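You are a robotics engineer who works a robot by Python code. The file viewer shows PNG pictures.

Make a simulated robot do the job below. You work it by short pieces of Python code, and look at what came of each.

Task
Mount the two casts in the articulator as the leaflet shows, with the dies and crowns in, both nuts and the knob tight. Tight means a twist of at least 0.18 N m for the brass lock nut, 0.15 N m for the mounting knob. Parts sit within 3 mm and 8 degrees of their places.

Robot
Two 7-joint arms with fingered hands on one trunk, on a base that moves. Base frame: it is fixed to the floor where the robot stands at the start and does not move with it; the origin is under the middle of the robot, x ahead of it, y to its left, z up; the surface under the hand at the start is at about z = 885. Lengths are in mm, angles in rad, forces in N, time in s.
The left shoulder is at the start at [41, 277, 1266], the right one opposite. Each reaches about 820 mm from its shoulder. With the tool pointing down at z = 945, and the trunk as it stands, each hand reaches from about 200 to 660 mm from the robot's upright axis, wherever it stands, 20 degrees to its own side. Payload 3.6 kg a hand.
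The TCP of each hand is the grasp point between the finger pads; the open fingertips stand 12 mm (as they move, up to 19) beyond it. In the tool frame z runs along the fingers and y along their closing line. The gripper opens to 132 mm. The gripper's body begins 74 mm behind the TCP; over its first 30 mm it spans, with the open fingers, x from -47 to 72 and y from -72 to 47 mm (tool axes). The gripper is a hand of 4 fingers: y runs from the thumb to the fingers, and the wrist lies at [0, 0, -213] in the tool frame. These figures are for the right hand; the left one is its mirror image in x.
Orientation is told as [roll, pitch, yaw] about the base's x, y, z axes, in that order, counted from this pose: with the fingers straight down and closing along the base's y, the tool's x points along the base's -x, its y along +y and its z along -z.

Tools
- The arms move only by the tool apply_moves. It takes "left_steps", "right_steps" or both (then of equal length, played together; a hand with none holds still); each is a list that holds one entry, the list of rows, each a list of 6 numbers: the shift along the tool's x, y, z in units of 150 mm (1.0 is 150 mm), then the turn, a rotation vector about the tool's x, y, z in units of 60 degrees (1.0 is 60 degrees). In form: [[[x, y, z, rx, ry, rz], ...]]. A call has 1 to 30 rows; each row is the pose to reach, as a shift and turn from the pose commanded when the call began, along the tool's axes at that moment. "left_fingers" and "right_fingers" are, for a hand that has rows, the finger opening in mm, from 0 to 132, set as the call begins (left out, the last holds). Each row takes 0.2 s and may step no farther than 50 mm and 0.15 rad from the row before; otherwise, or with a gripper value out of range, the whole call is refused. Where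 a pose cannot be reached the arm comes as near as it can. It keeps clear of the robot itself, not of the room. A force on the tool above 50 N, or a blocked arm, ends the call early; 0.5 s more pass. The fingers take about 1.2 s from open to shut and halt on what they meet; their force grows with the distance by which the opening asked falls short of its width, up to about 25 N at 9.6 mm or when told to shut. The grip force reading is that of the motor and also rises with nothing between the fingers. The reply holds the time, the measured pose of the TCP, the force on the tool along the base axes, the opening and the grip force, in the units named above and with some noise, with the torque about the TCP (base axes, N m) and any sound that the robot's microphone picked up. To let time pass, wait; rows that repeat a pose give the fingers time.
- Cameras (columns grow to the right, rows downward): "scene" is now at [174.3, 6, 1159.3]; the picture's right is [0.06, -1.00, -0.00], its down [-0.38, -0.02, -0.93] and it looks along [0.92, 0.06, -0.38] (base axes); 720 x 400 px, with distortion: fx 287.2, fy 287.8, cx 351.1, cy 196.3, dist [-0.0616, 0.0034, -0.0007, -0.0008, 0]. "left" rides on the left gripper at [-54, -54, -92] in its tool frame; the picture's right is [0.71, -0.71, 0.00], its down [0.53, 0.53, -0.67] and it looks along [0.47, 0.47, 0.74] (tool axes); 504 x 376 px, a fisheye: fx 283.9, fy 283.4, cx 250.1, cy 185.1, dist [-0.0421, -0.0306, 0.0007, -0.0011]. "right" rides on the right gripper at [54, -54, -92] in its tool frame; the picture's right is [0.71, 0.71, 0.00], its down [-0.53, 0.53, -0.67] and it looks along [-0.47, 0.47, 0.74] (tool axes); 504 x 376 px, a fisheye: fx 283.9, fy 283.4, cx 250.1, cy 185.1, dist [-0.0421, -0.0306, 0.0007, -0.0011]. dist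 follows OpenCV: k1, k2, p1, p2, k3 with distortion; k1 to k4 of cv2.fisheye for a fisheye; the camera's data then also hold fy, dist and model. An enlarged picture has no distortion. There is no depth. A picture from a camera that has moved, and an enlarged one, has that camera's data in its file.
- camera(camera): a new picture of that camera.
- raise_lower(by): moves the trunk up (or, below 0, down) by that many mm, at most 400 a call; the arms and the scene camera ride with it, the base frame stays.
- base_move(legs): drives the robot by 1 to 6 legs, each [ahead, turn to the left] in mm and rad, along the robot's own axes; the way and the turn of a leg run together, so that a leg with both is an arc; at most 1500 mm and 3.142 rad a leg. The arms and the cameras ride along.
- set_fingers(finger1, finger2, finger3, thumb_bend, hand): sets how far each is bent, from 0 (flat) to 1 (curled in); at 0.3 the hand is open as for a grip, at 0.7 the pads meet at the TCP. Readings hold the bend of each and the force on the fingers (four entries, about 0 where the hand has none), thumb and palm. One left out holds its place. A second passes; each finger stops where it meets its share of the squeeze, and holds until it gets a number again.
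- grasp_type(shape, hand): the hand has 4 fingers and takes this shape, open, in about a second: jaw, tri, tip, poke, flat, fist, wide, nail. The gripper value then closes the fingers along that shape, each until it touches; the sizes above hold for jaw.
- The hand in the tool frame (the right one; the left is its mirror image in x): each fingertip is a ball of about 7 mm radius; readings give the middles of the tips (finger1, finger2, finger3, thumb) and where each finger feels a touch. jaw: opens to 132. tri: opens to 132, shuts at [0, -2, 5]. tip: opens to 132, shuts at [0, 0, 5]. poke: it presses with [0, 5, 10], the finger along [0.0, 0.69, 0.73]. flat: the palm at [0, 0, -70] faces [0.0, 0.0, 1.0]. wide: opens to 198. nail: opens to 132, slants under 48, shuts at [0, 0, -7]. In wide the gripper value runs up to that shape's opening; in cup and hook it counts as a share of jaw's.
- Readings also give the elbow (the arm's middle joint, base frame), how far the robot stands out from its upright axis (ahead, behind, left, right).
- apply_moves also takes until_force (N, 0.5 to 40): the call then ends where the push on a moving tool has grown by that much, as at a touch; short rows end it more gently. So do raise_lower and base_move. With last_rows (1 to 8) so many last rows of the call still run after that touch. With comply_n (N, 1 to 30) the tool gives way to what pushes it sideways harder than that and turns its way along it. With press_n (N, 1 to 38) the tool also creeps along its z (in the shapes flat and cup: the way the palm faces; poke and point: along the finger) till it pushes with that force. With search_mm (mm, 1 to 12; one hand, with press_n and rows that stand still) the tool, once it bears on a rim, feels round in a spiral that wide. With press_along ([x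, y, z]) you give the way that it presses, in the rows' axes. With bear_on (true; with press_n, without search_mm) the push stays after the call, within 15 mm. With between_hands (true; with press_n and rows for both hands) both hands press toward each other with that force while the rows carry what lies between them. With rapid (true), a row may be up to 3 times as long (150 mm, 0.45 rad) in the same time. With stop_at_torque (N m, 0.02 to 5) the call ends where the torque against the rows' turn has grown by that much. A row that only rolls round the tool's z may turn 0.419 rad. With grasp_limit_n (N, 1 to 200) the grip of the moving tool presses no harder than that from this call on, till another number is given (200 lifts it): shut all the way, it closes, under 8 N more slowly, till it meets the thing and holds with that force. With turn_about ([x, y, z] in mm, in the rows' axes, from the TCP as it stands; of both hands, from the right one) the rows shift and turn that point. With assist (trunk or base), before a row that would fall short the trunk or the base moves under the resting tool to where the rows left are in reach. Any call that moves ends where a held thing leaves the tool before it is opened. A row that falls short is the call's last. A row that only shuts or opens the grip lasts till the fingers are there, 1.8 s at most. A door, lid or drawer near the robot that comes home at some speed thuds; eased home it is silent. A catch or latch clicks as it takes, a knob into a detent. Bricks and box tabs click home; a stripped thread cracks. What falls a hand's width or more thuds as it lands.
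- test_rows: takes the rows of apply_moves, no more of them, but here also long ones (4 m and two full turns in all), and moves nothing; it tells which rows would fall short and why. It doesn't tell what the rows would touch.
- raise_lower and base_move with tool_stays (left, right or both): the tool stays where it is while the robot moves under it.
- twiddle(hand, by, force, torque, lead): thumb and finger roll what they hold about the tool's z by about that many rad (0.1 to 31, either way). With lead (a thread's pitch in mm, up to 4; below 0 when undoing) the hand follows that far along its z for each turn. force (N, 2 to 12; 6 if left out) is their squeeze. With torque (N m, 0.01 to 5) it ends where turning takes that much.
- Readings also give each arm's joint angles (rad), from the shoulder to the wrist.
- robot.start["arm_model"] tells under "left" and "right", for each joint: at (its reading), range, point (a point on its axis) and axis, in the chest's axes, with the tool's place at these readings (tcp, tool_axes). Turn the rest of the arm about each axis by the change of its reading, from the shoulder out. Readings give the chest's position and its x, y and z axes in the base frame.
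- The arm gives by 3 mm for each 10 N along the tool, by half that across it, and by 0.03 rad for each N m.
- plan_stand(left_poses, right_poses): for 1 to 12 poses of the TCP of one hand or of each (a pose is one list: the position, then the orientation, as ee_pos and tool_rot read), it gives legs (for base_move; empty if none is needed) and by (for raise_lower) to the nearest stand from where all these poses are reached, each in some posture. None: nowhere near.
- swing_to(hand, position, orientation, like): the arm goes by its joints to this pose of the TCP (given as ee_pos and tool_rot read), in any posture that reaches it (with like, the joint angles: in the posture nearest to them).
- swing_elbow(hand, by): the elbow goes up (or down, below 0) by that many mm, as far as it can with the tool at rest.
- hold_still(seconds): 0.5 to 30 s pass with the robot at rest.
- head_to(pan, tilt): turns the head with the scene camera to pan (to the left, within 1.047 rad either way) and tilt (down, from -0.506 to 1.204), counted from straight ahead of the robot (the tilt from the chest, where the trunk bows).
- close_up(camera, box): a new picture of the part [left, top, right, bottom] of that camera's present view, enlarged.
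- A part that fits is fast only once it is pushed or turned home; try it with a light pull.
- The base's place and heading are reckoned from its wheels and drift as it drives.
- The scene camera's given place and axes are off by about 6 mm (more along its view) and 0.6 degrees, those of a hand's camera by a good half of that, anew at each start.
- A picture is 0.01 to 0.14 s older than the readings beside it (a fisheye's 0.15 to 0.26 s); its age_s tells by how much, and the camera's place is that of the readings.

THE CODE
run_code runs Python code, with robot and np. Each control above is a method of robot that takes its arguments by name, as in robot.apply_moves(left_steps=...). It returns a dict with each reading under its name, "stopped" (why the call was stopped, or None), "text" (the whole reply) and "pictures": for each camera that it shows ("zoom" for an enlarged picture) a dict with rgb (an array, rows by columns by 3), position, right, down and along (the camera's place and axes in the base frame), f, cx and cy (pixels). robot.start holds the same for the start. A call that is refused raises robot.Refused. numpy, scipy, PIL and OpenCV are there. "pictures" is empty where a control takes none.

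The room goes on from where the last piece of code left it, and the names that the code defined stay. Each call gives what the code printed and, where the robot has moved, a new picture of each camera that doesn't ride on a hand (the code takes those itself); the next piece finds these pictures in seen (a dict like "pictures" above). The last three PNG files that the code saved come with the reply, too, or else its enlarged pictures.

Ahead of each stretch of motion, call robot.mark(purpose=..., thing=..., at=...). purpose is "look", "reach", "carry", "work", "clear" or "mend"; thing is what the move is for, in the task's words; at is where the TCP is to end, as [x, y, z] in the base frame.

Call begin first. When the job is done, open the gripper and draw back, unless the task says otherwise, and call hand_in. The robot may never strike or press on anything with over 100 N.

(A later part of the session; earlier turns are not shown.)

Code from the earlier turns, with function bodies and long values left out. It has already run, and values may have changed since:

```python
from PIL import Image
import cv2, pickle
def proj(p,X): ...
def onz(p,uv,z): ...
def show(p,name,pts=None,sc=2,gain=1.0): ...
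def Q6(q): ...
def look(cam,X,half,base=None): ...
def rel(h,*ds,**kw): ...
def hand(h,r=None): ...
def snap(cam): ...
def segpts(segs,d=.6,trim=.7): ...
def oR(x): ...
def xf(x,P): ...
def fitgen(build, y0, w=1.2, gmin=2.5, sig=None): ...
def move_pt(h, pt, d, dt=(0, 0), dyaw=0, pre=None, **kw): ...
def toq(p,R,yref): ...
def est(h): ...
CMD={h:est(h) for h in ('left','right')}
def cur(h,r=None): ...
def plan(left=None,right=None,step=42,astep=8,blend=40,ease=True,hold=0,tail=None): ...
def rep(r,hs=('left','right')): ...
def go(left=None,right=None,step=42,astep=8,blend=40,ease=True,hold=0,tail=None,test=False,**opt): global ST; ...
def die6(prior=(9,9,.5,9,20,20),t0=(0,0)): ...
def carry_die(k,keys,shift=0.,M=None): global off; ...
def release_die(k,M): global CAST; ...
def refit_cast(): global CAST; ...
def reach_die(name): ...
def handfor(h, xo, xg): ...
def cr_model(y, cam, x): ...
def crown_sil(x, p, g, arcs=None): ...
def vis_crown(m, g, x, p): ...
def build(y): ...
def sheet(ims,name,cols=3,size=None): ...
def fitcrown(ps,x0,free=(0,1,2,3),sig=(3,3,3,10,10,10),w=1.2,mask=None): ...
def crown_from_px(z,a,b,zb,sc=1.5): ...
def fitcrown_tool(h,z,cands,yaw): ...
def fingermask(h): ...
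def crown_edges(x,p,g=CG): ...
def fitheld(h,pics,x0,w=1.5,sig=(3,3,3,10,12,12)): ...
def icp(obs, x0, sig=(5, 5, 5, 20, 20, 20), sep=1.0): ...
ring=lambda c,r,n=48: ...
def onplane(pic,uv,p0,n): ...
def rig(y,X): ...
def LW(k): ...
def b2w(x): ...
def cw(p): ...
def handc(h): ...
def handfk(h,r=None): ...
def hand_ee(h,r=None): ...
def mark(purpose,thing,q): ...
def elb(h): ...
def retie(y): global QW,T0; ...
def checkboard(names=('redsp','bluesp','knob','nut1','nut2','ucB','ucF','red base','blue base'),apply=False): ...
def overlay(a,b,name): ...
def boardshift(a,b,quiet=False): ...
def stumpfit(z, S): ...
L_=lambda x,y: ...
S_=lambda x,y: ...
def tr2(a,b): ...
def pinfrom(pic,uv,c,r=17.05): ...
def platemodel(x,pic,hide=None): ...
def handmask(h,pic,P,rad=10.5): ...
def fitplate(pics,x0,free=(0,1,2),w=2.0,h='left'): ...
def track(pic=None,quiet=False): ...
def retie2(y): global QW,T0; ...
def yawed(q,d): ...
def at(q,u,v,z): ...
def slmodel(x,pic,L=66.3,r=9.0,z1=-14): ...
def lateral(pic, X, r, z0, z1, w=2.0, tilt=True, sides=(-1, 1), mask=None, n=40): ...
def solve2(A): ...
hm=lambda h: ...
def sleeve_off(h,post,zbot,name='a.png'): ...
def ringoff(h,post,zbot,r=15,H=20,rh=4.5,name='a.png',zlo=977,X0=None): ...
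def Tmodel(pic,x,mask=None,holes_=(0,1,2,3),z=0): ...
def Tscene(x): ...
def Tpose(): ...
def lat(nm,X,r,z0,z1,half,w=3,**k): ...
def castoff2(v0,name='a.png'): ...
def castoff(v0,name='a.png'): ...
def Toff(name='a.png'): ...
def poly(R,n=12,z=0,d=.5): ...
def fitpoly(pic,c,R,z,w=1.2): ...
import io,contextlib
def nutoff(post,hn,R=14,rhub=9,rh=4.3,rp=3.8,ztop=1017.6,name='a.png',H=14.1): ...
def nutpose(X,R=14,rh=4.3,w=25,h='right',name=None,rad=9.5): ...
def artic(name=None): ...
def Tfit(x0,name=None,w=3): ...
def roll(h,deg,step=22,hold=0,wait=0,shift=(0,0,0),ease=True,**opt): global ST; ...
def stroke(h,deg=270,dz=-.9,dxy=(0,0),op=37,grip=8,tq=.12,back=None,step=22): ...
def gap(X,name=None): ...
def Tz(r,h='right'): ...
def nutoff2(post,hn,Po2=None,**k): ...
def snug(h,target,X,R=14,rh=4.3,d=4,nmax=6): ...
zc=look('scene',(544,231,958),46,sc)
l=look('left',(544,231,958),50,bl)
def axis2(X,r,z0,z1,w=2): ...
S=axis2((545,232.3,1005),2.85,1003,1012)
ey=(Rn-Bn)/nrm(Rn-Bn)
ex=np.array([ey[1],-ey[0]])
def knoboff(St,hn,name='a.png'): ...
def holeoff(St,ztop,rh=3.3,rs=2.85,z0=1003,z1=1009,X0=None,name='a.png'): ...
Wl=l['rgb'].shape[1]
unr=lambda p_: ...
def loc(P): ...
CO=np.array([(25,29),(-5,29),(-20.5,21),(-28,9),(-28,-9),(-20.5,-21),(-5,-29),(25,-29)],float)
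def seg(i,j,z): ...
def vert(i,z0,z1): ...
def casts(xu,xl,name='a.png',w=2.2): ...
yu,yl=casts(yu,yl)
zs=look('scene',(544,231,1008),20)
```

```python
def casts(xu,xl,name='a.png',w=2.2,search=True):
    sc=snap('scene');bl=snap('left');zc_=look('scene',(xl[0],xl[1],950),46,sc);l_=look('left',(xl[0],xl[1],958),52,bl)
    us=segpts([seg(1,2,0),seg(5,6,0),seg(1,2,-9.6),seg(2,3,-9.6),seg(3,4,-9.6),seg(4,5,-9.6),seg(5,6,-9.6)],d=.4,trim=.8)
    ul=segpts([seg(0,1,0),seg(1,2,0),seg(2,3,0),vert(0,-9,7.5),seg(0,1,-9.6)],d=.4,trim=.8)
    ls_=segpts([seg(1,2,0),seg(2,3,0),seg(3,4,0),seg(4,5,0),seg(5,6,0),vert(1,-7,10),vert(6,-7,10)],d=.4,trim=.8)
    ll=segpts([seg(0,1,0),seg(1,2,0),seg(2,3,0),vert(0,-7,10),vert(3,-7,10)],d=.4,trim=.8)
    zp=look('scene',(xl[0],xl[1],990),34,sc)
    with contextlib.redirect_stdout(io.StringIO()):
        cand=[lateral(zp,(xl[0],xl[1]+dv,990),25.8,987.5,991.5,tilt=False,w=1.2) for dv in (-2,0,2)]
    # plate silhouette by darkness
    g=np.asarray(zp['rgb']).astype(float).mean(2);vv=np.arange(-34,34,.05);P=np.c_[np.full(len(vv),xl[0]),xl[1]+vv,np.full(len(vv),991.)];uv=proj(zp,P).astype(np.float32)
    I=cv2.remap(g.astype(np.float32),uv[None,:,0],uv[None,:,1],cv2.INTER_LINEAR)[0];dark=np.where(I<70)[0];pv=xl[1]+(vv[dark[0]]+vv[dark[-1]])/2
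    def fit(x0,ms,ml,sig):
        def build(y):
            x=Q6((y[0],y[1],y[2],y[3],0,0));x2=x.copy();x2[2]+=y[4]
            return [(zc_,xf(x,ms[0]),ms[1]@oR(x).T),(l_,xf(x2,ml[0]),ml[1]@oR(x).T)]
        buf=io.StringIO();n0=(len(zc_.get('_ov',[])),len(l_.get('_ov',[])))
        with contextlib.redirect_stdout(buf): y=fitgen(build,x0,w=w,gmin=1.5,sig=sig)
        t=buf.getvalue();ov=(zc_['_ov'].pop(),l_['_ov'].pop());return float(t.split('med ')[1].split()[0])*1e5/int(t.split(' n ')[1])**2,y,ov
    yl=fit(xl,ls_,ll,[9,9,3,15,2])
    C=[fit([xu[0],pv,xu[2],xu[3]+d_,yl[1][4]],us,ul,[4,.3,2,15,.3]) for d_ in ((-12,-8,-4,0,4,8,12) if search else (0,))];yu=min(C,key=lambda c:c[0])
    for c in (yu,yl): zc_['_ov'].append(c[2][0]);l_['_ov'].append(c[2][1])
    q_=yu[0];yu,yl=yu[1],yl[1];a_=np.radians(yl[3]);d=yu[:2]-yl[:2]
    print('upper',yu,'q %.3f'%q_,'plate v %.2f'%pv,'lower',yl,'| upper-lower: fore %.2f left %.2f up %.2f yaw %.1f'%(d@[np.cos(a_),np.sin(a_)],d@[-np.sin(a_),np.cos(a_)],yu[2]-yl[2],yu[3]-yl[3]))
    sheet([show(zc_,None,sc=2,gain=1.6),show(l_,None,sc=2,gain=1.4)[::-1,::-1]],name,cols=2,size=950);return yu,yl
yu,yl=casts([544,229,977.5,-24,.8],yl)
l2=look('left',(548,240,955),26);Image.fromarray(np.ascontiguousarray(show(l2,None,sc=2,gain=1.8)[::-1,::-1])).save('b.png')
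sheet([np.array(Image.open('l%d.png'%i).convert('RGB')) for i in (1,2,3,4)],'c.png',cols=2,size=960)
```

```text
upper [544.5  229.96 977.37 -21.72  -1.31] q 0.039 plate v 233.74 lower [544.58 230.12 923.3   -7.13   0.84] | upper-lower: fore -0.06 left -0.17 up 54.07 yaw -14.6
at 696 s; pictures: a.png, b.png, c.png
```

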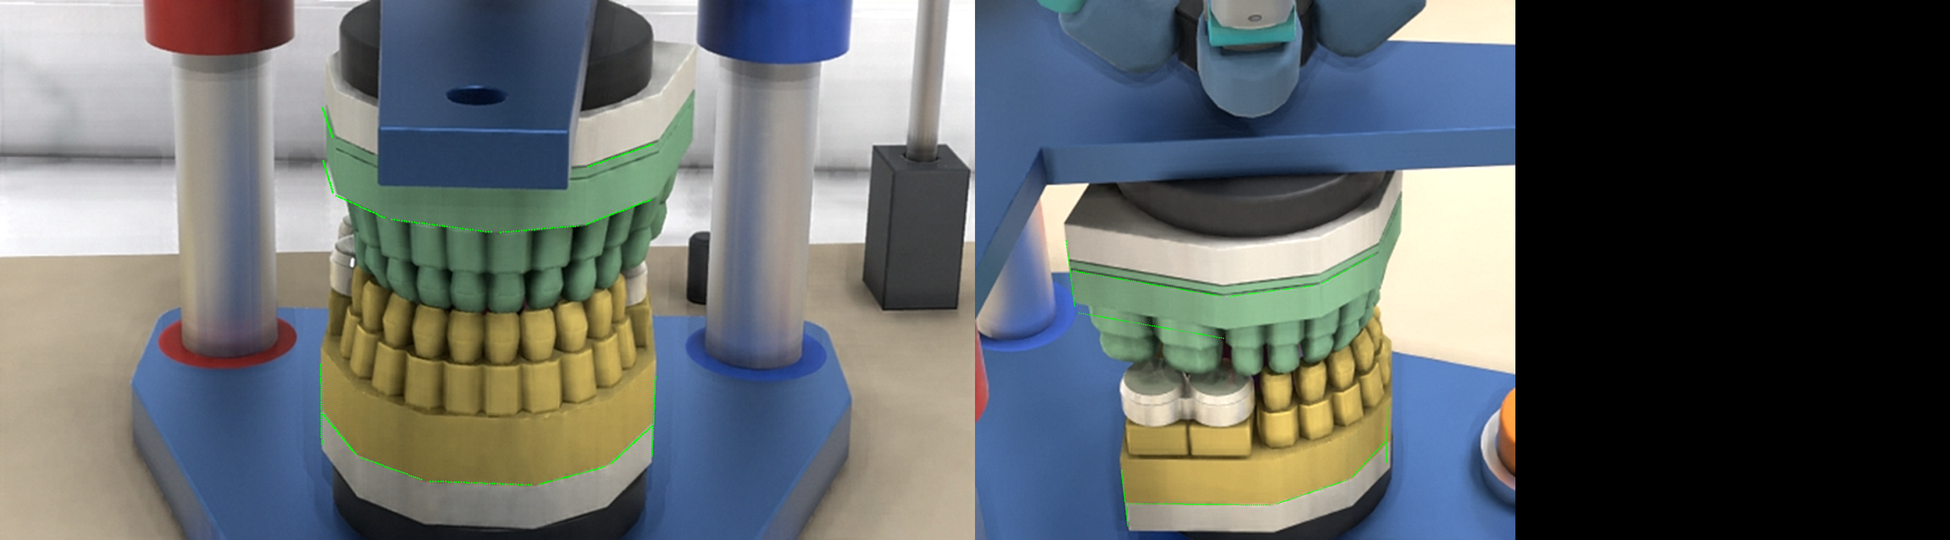

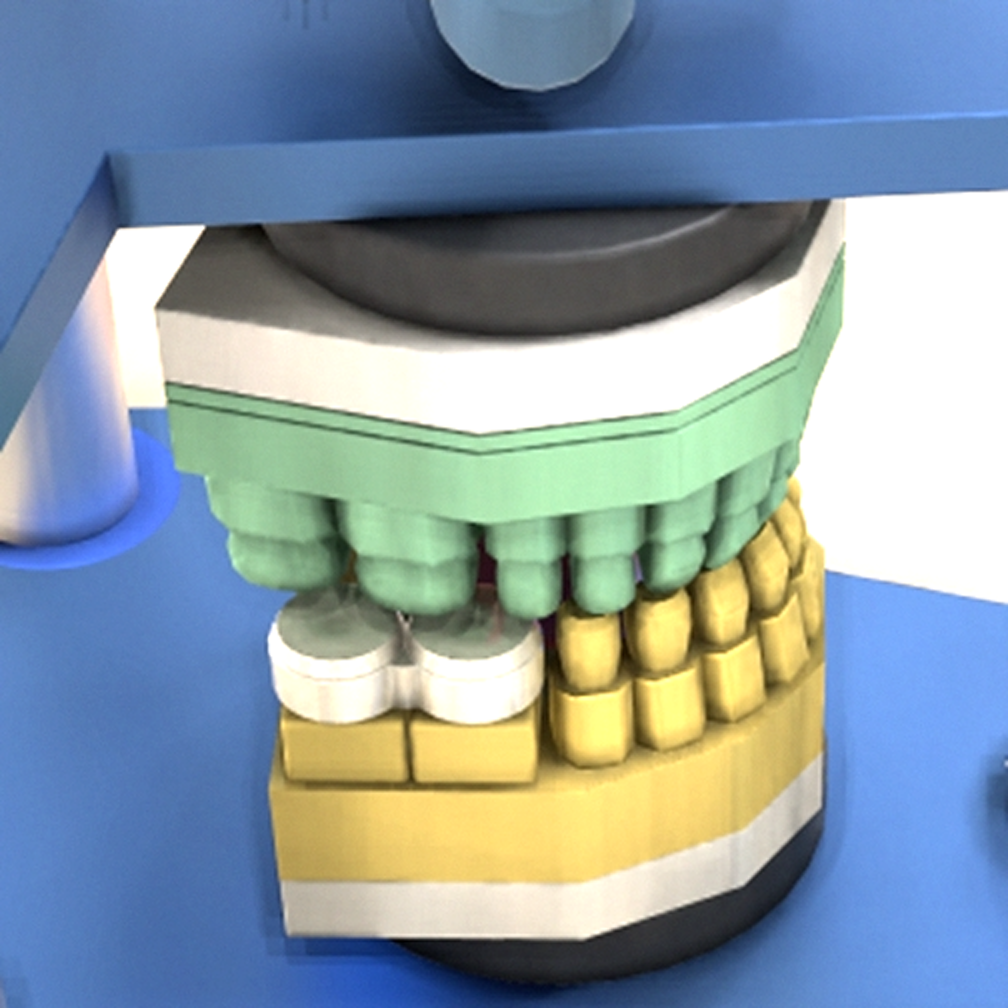

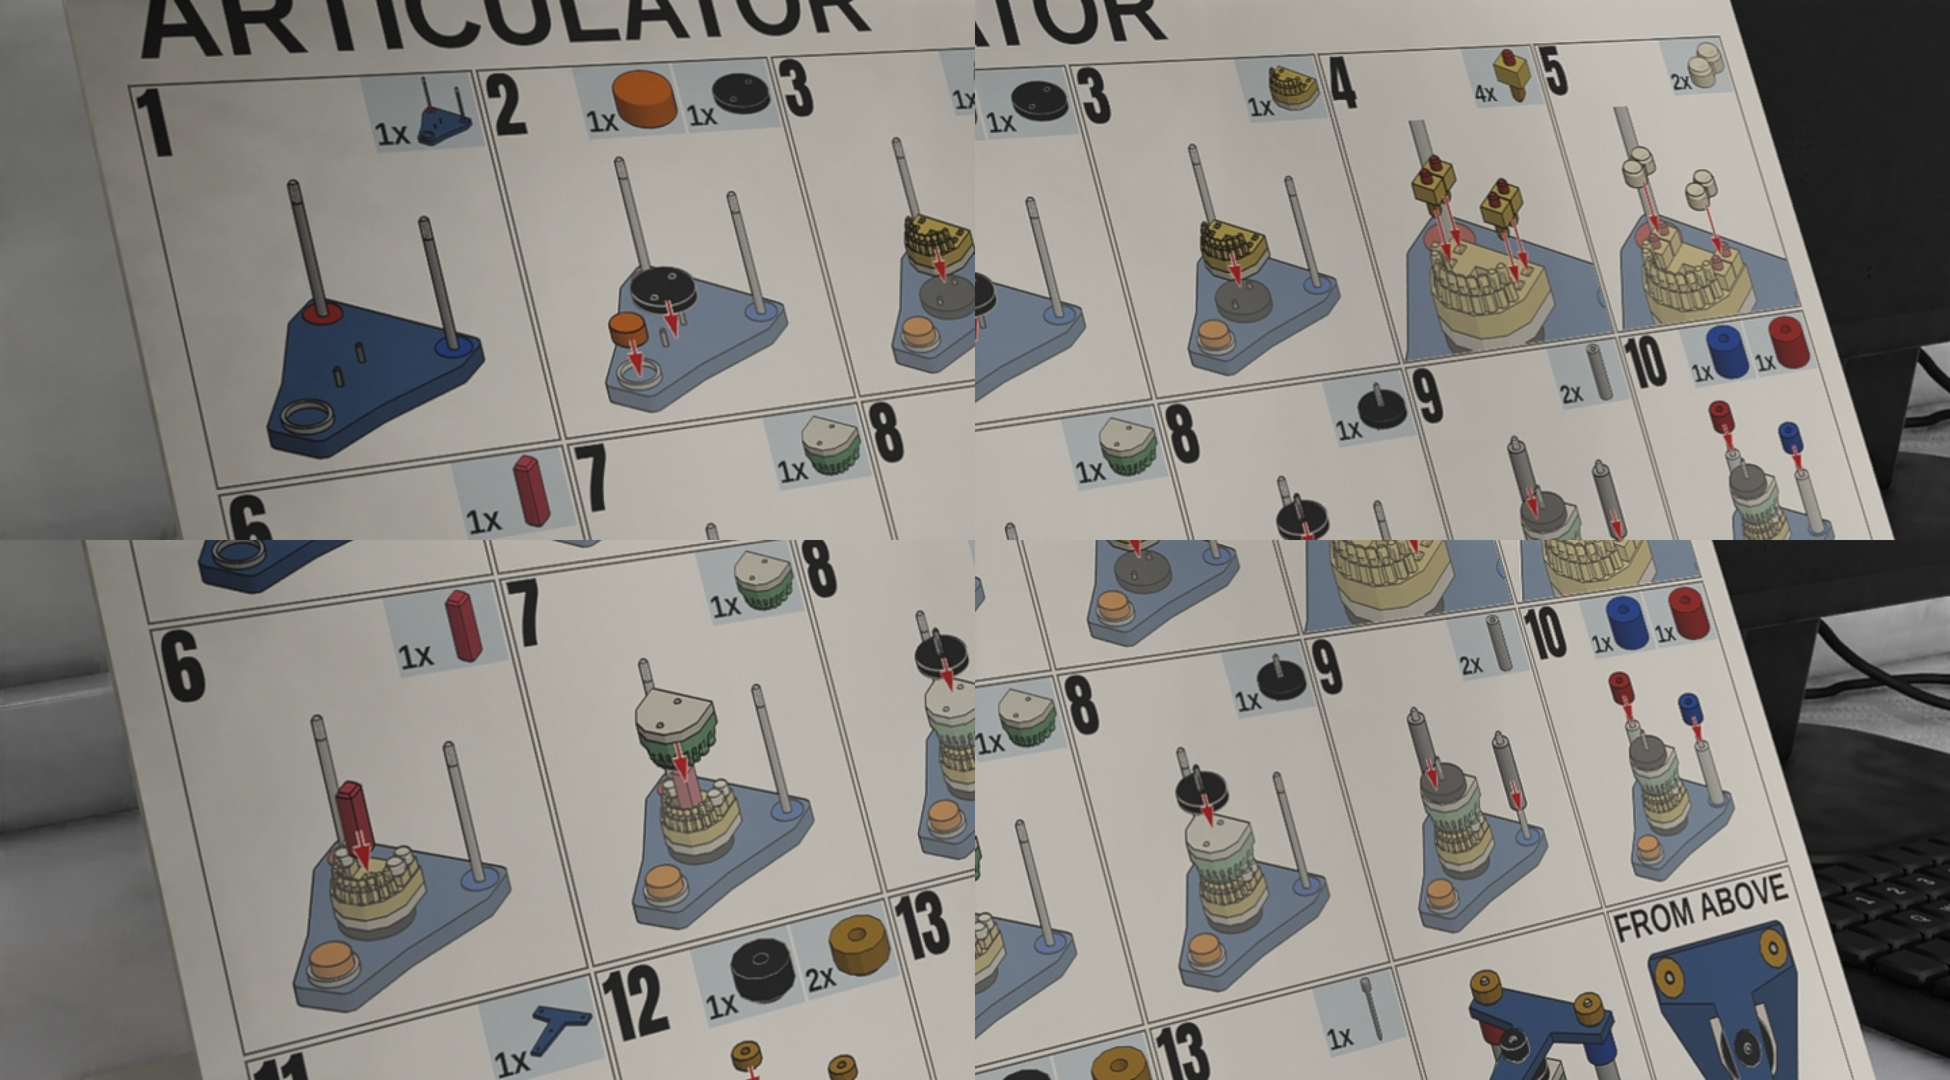

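```python
def casts(xu,xl,name='a.png',w=2.2,search=(-6,-3,0,3,6)):
    sc=snap('scene');bl=snap('left');zc_=look('scene',(xl[0],xl[1],950),46,sc);l_=look('left',(xl[0],xl[1],958),52,bl)
    us=segpts([seg(1,2,0),seg(5,6,0),seg(1,2,-9.6),seg(2,3,-9.6),seg(3,4,-9.6),seg(4,5,-9.6),seg(5,6,-9.6)],d=.4,trim=.8)
    ul=segpts([seg(0,1,0),seg(1,2,0),seg(2,3,0),vert(0,-9,7.5),seg(0,1,-9.6),seg(0,1,8)],d=.4,trim=.8)
    ls_=segpts([seg(1,2,0),seg(2,3,0),seg(3,4,0),seg(4,5,0),seg(5,6,0),vert(1,-7,10),vert(6,-7,10)],d=.4,trim=.8)
    ll=segpts([seg(0,1,0),seg(1,2,0),seg(2,3,0),vert(0,-7,10),vert(3,-7,10)],d=.4,trim=.8)
    zp=look('scene',(xl[0],xl[1],990),34,sc)
    g=np.asarray(zp['rgb']).astype(float).mean(2);vv=np.arange(-31,31,.05);P=np.c_[np.full(len(vv),xl[0]),xl[1]+vv,np.full(len(vv),990.)];uv=proj(zp,P).astype(np.float32)
    I=cv2.remap(g.astype(np.float32),uv[None,:,0],uv[None,:,1],cv2.INTER_LINEAR)[0];G=np.gradient(cv2.GaussianBlur(I[None],(0,0),4)[0])
    k=int(51.6/.05);pv=xl[1]+vv[np.argmax(G[k:]-G[:-k])]+25.8
    def fit(x0,ms,ml,sig):
        def build(y):
            x=Q6((y[0],y[1],y[2],y[3],0,0));x2=x.copy();x2[2]+=y[4]
            return [(zc_,xf(x,ms[0]),ms[1]@oR(x).T),(l_,xf(x2,ml[0]),ml[1]@oR(x).T)]
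        buf=io.StringIO()
        with contextlib.redirect_stdout(buf): y=fitgen(build,x0,w=w,gmin=1.5,sig=sig)
        t=buf.getvalue();ov=(zc_['_ov'].pop(),l_['_ov'].pop());return float(t.split('med ')[1].split()[0])*1e5/int(t.split(' n ')[1])**2,y,ov
    yl=fit(xl,ls_,ll,[9,9,3,15,2])
    C=[fit([xu[0],pv,977.3,xu[3]+d_,yl[1][4]],us,ul,[4,.05,.3,15,.03]) for d_ in search];yu=min(C,key=lambda c:c[0])
    for c in (yu,yl): zc_['_ov'].append(c[2][0]);l_['_ov'].append(c[2][1])
    q_=yu[0];yu,yl=yu[1],yl[1];a_=np.radians(yl[3]);d=yu[:2]-yl[:2]
    print('upper',yu,'q %.3f'%q_,'plate v %.2f'%pv,'lower',yl,'| upper-lower: fore %.2f left %.2f up %.2f yaw %.1f'%(d@[np.cos(a_),np.sin(a_)],d@[-np.sin(a_),np.cos(a_)],yu[2]-yl[2],yu[3]-yl[3]))
    sheet([show(zc_,None,sc=2,gain=1.6),show(l_,None,sc=2,gain=1.4)[::-1,::-1]],name,cols=2,size=950);return yu,yl
yu,yl=casts([544.5,229,977.3,-21.7,.8],yl,name='b.png')
mark('mend','upper cast',(544,230.5,1020))
r=roll('right',-24,step=4,ease=False,hold=2,shift=(0,0.8,-0.2),wait=1,stop_at_torque=0.12)
yu,yl=casts(yu+[0,0,0,19,0],yl,search=(-16,-12,-8,-4,0,4))
```

```text
upper [544.75 229.4  977.28 -20.94   0.95] q 0.038 plate v 229.87 lower [544.58 230.12 923.3   -7.13   0.84] | upper-lower: fore 0.26 left -0.69 up 53.98 yaw -13.8
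  > right_mean force: [-0.03, -0.04, -1.3]
  > right_touch: [[11.6, 0.1, 5.0], [0.1, 12.3, 5.1], [-13.2, -0.4, 4.8], [-0.1, -11.8, 4.7]]
right t=697.9 [ 545.62  230.78 1020.07 -155.77   -0.14   -0.03] est-cmd [ 1.53  0.53  0.27 -0.17  0.06  0.08] F [-1.01  0.65 -1.  ] T [-0.015, -0.033, -0.04] open 20.4 grip 8.5 [7.5, 6.9, 7.7, 0.1, 7.4, 0.0] j [1.281, 2.3, -1.194, 2.115]
upper [545.52 230.37 977.25  -0.73   0.82] q 0.040 plate v 229.92 lower [544.69 230.22 923.34  -6.92   0.81] | upper-lower: fore 0.80 left 0.25 up 53.91 yaw 6.2
at 698 s; pictures: scene, b.png, a.png
```

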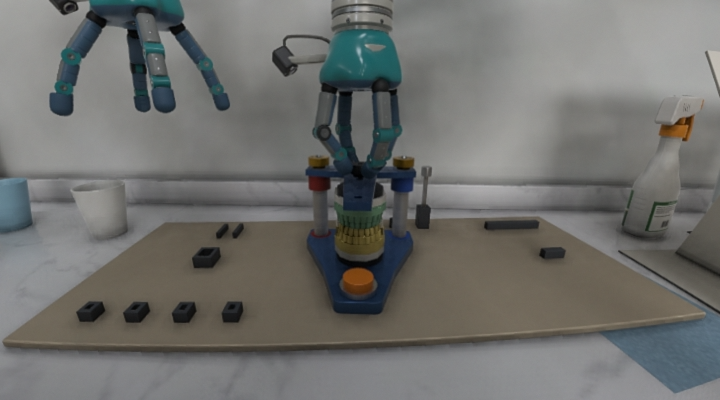

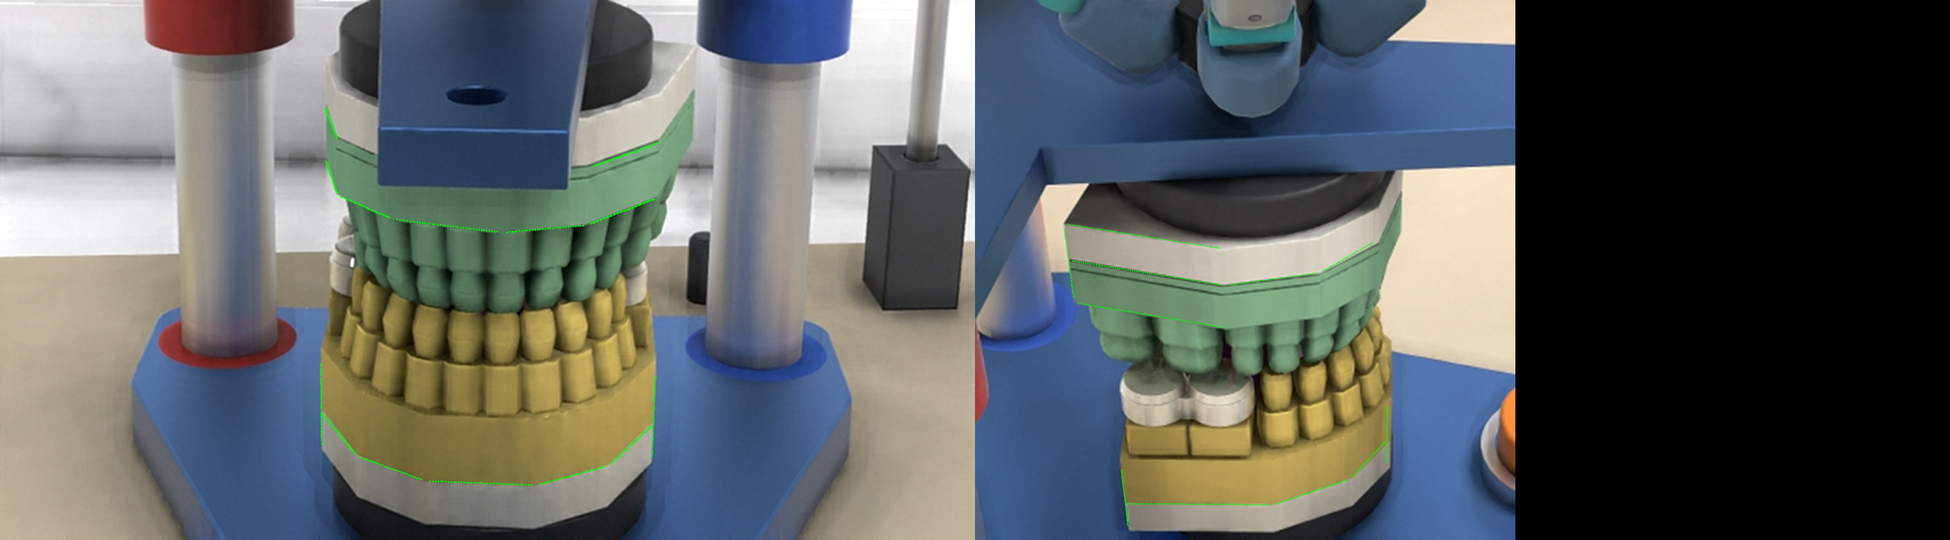

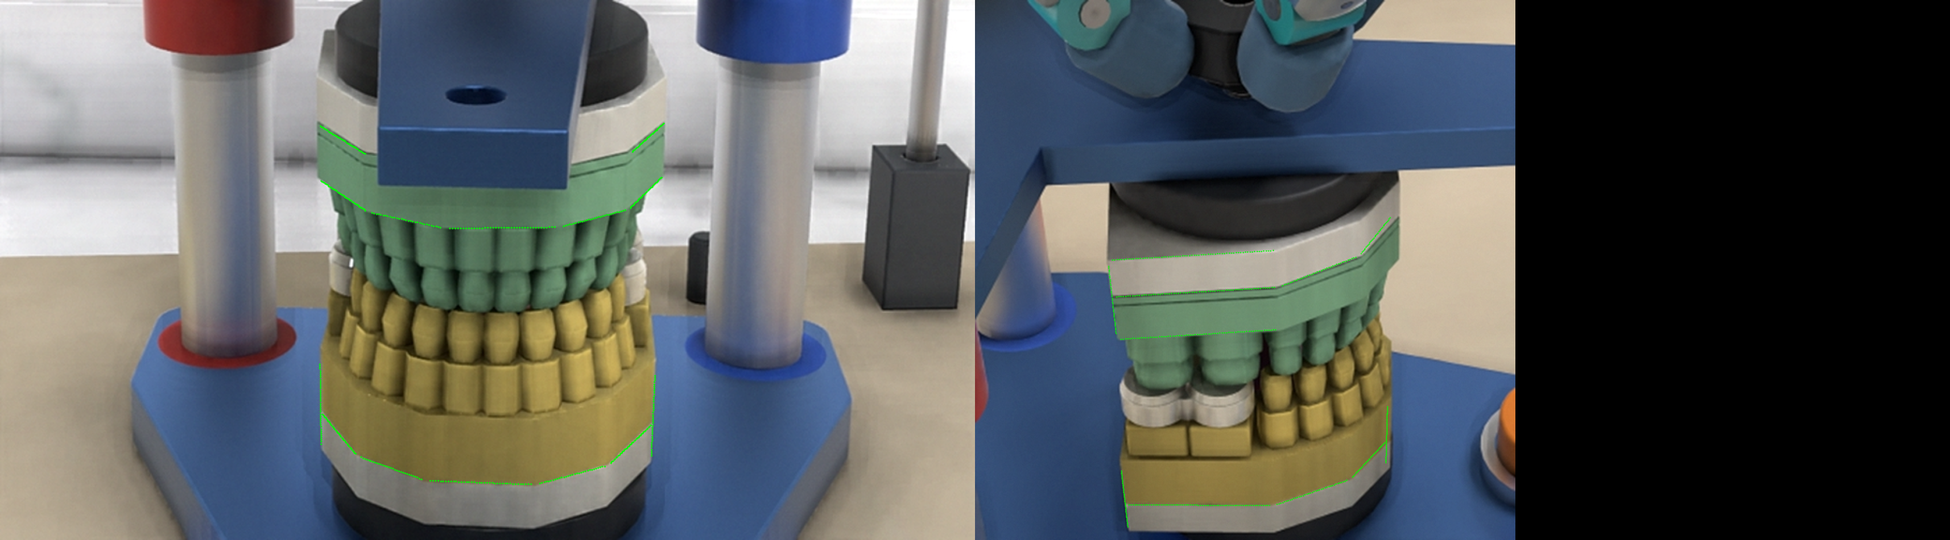

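```python
mark('work','mounting knob',(544,230.5,1016))
r=roll('right',12,step=3,ease=False,wait=6,hold=2,press_n=6,press_along=[0,0,-1])
yu,yl=casts(yu,yl,search=(-9,-6,-3,0))
zs=look('scene',(544,231,1000),26);show(zs,'b.png',sc=2,gain=1.6);
```

```text
> right_mean force: [-0.75, -0.07, -6.27]
  > right_touch: [[11.3, -0.1, 4.6], [0.5, 11.9, 4.4], [-12.9, 0.0, 4.8], [0.0, -11.8, 4.9]]
right t=700.8 [ 545.78  230.8  1020.5  -167.44   -0.16   -0.04] est-cmd [1.7  0.55 0.7  0.16 0.05 0.06] F [-1.09 -0.78 -6.6 ] T [-0.048, -0.018, 0.02] open 20.1 grip 8.3 [6.6, 6.2, 7.6, 0.0, 6.6, 0.0] j [1.278, 2.327, -1.185, 2.306]
upper [545.54 230.26 976.9   -0.79   0.88] q 0.038 plate v 229.87 lower [544.73 230.11 922.89  -6.96   0.87] | upper-lower: fore 0.79 left 0.25 up 54.01 yaw 6.2
at 701 s; pictures: scene, a.png, b.png
```

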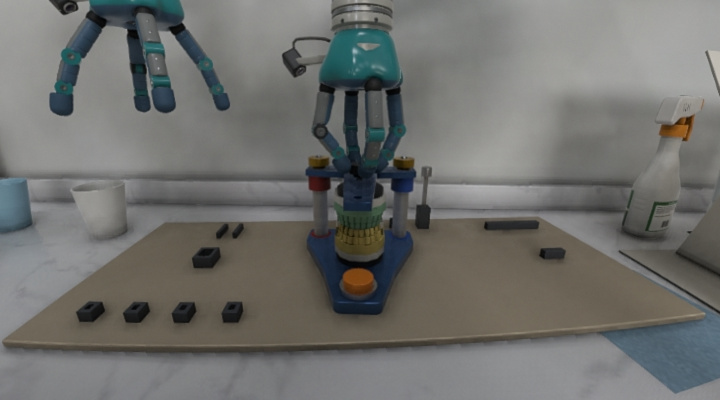

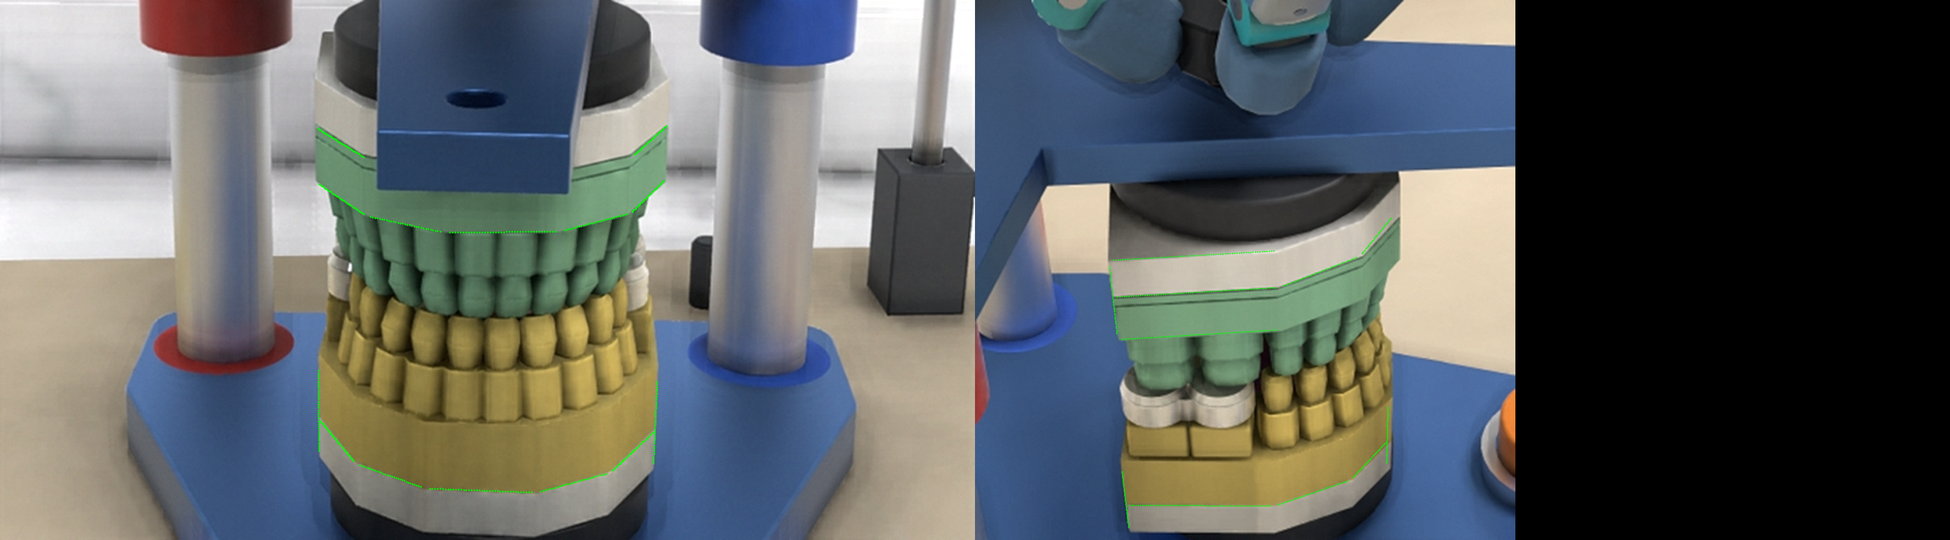

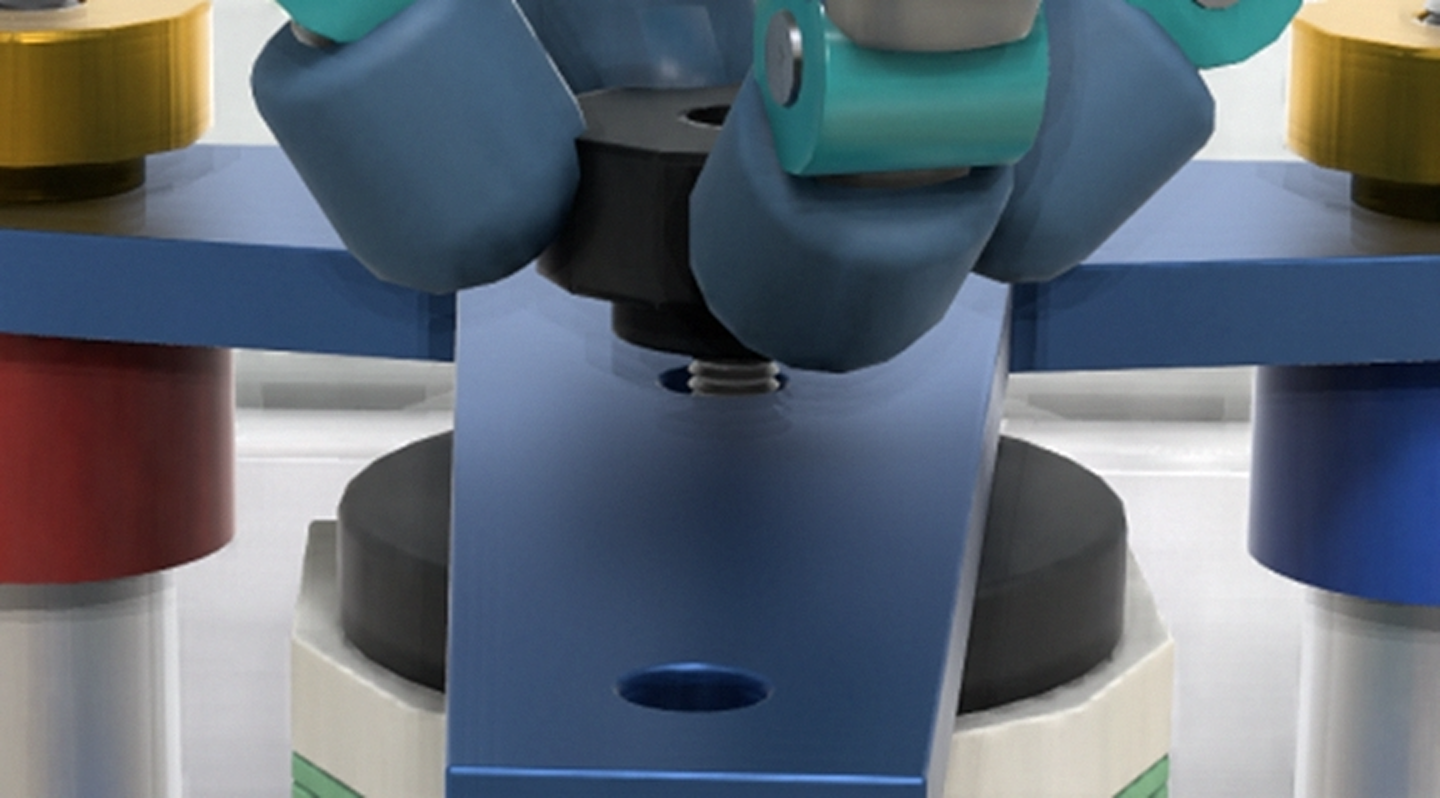

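```python
def kstroke(deg=300,back=None,pull=5.5,tq=.1,step=20,grip=9,dz=-2.3,ztop=1018.5,aim=None):
    roll('right',-(back or deg),wait=2,shift=(0,0,dz),right_fingers=35,hold=1)
    p=hand('right')[0];x,zb=nutpose((yu[0],yu[1],ztop),R=13,rh=3.3);d=x[:3]-p
    d[2]=np.clip(d[2]+.2,-2,2);d[:2]=np.clip(d[:2],-2.5,2.5)*.8
    if aim is not None: d[:2]=aim(x,p)
    roll('right',0.01,wait=3,ease=False,shift=d,right_fingers=0,grasp_limit_n=grip)
    r=roll('right',deg,step=step,wait=4,hold=1,press_n=pull,press_along=[0,0,-1],stop_at_torque=tq)
    return r,x
r,xk=kstroke(deg=290,back=288)
yu,yl=casts(yu,yl,search=(-12,-9,-6,-3,0));print(elb('right'))
zs=look('scene',(544,231,1004),20);show(zs,'b.png',sc=1,gain=1.6);
```

```text
right t=704.9 [ 544.76  231.32 1019.71  120.72    0.12   -0.23] est-cmd [ 0.68  1.07  2.21  0.32  0.32 -0.12] F [1.47 0.94 0.2 ] T [-0.004, -0.041, 0.01] open 34.2 grip 0.0 [0.0, 0.1, 0.1, 0.1, 0.0, 0.1] j [1.29, 1.789, -1.529, -2.529]
nut [ 543.83  231.06 1015.92   17.02] med 0.049 nut-TCP [-0.93 -0.26 -3.79]
  > right_touch: [[13.5, -2.0, 4.8], [0.6, 11.9, 5.3], [-12.1, 0.5, 4.9], [-0.7, -13.7, 5.0]]
right t=706.2 [ 544.73  230.24 1018.05  120.52    0.12   -0.18] est-cmd [ 1.39  0.2   2.54  0.13  0.32 -0.07] F [ 0.25  0.34 -1.  ] T [0.008, -0.049, -0.02] open 23.0 grip 6.4 [6.2, 4.5, 5.3, 0.1, 5.9, 0.0] j [1.293, 1.787, -1.527, -2.522]
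  > right_touch: [[11.9, -1.3, 4.9], [1.3, 12.9, 4.1], [-12.6, 0.9, 5.8], [-0.7, -12.9, 3.6]]
right t=711.0 [ 543.99  230.21 1019.2  -169.72    0.15    0.05] est-cmd [ 0.65  0.17  3.69 -0.11  0.35  0.16] F [-1.59  0.46 -6.2 ] T [0.061, -0.001, 0.04] open 23.2 grip 9.1 [6.5, 6.3, 7.5, 0.0, 6.3, 0.0] j [1.292, 1.941, -1.415, 2.503]
upper [545.78 230.55 976.74  -1.56   1.  ] q 0.037 plate v 230.06 lower [544.93 230.04 922.73  -7.05   0.99] | upper-lower: fore 0.79 left 0.62 up 54.02 yaw 5.5
[ 392.39  -15.97 1269.2 ]
at 711 s; pictures: scene, a.png, b.png
```

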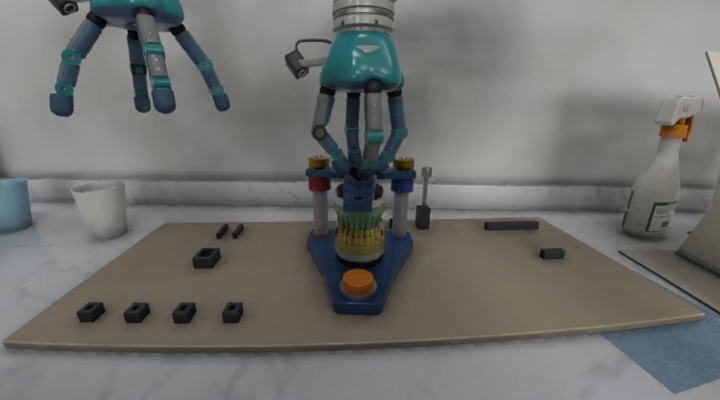

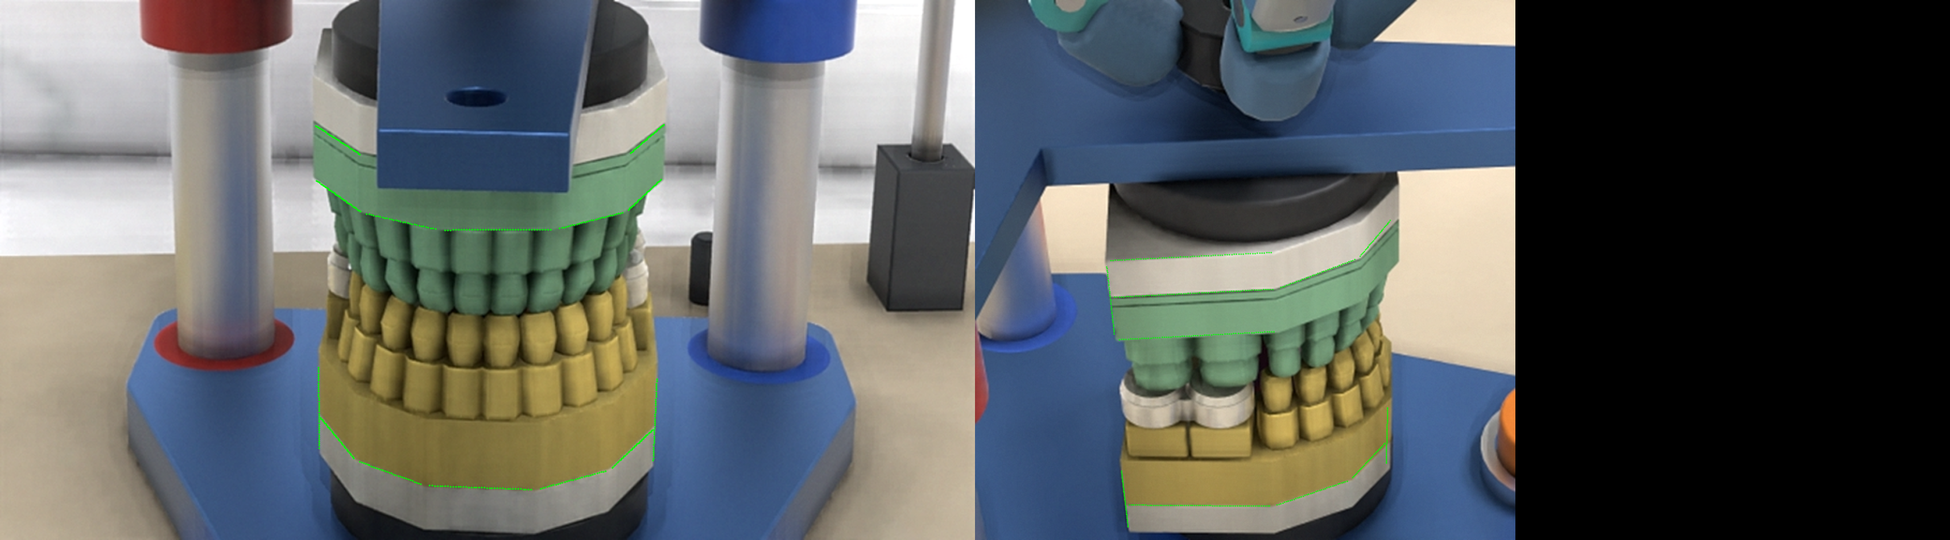

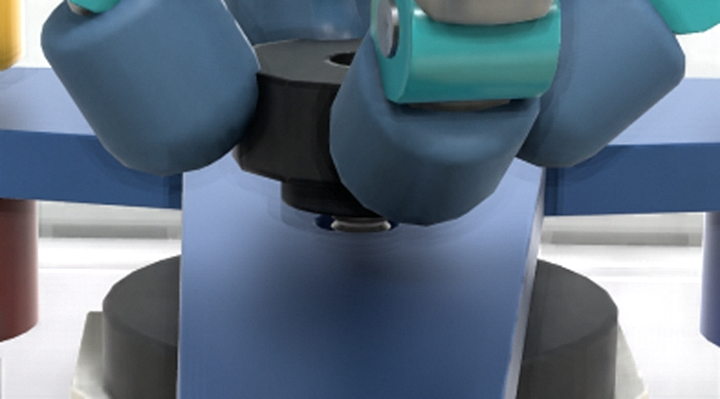

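```python
import inspect
print(est('right'),hand('right')[0])
sc=snap('scene');bl=snap('left');br=snap('right')
sheet([show(look('scene',(545,230,990),60,sc),None,sc=2,gain=1.5),show(look('left',(545,230,995),50,bl),None,sc=2,gain=1.4)[::-1,::-1],show(br,None,sc=2),show(sc,None,sc=1)],'a.png',cols=2,size=800)
```

```text
[ 543.99  230.21 1019.2  -169.72    0.15    0.05] [ 543.99  230.21 1019.2 ]
at 711 s; pictures: a.png
```

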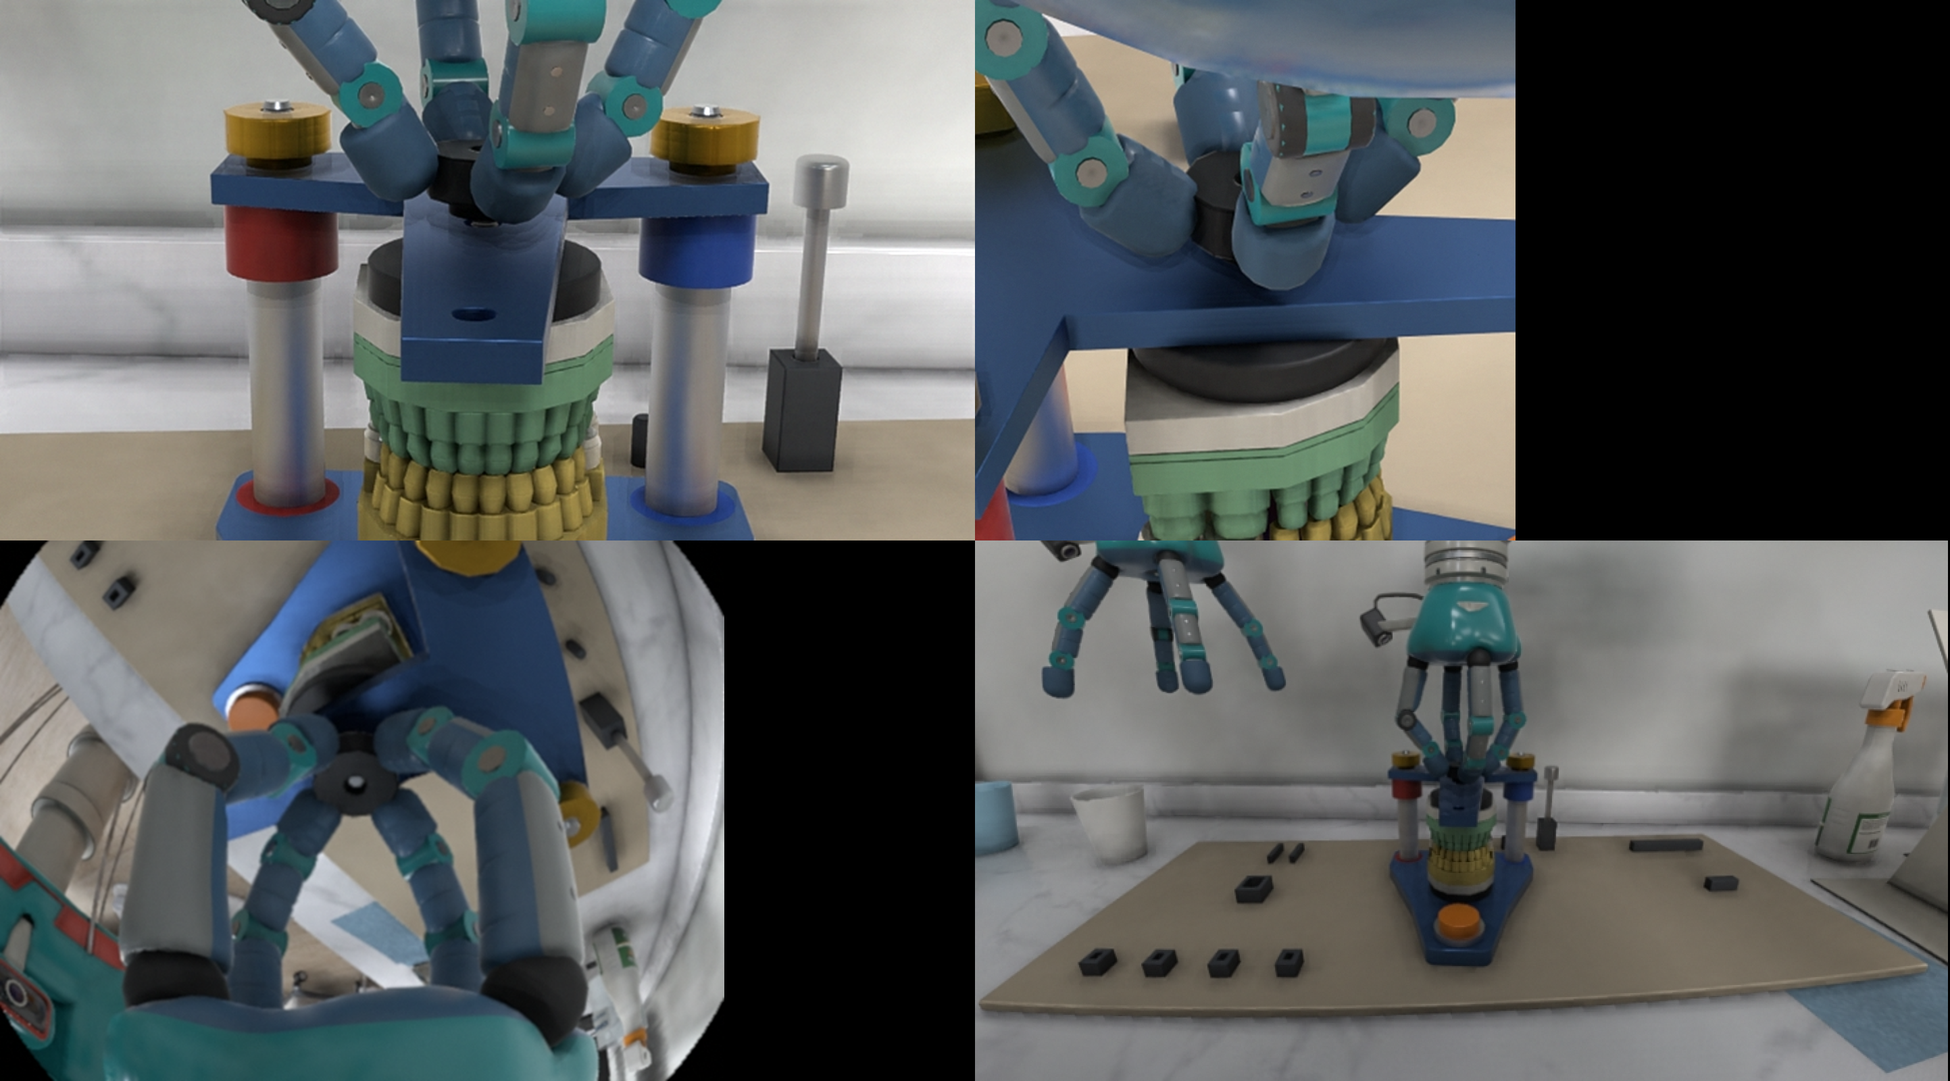

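```python
mark('work','mounting knob',(544,230.3,1017.5))
CMD['right']=est('right')
roll('right',-292,wait=2,shift=(0,0,-3.4),right_fingers=35,hold=1)
p=hand('right')[0];x,zb=nutpose((yu[0],yu[1],1017.8),R=13,rh=3.3,name='b.png');print(p,x)
yu,yl=casts(yu,yl,search=(-4,-2,0,2,4))
```

```text
right t=714.9 [ 544.18  230.93 1016.99  122.55   -0.13    0.01] est-cmd [ 0.19  0.71  1.2   0.26 -0.28 -0.03] F [-0.74  0.19  0.5 ] T [0.003, -0.02, -0.01] open 35.4 grip 0.1 [0.0, 0.0, 0.0, 0.0, 0.0, 0.0] j [1.288, 1.688, -1.616, -2.546]
nut [ 543.81  231.96 1014.99    7.98] med 0.067 nut-TCP [-0.37  1.04 -2.  ]
[ 544.18  230.93 1016.99] [ 543.81  231.96 1014.99    7.98    0.      0.  ]
upper [544.74 230.66 977.21  -2.73  -0.88] q 0.034 plate v 230.19 lower [544.27 230.2  923.19  -6.75  -0.88] | upper-lower: fore 0.40 left 0.52 up 54.01 yaw 4.0
at 715 s; pictures: scene, b.png, a.png
```

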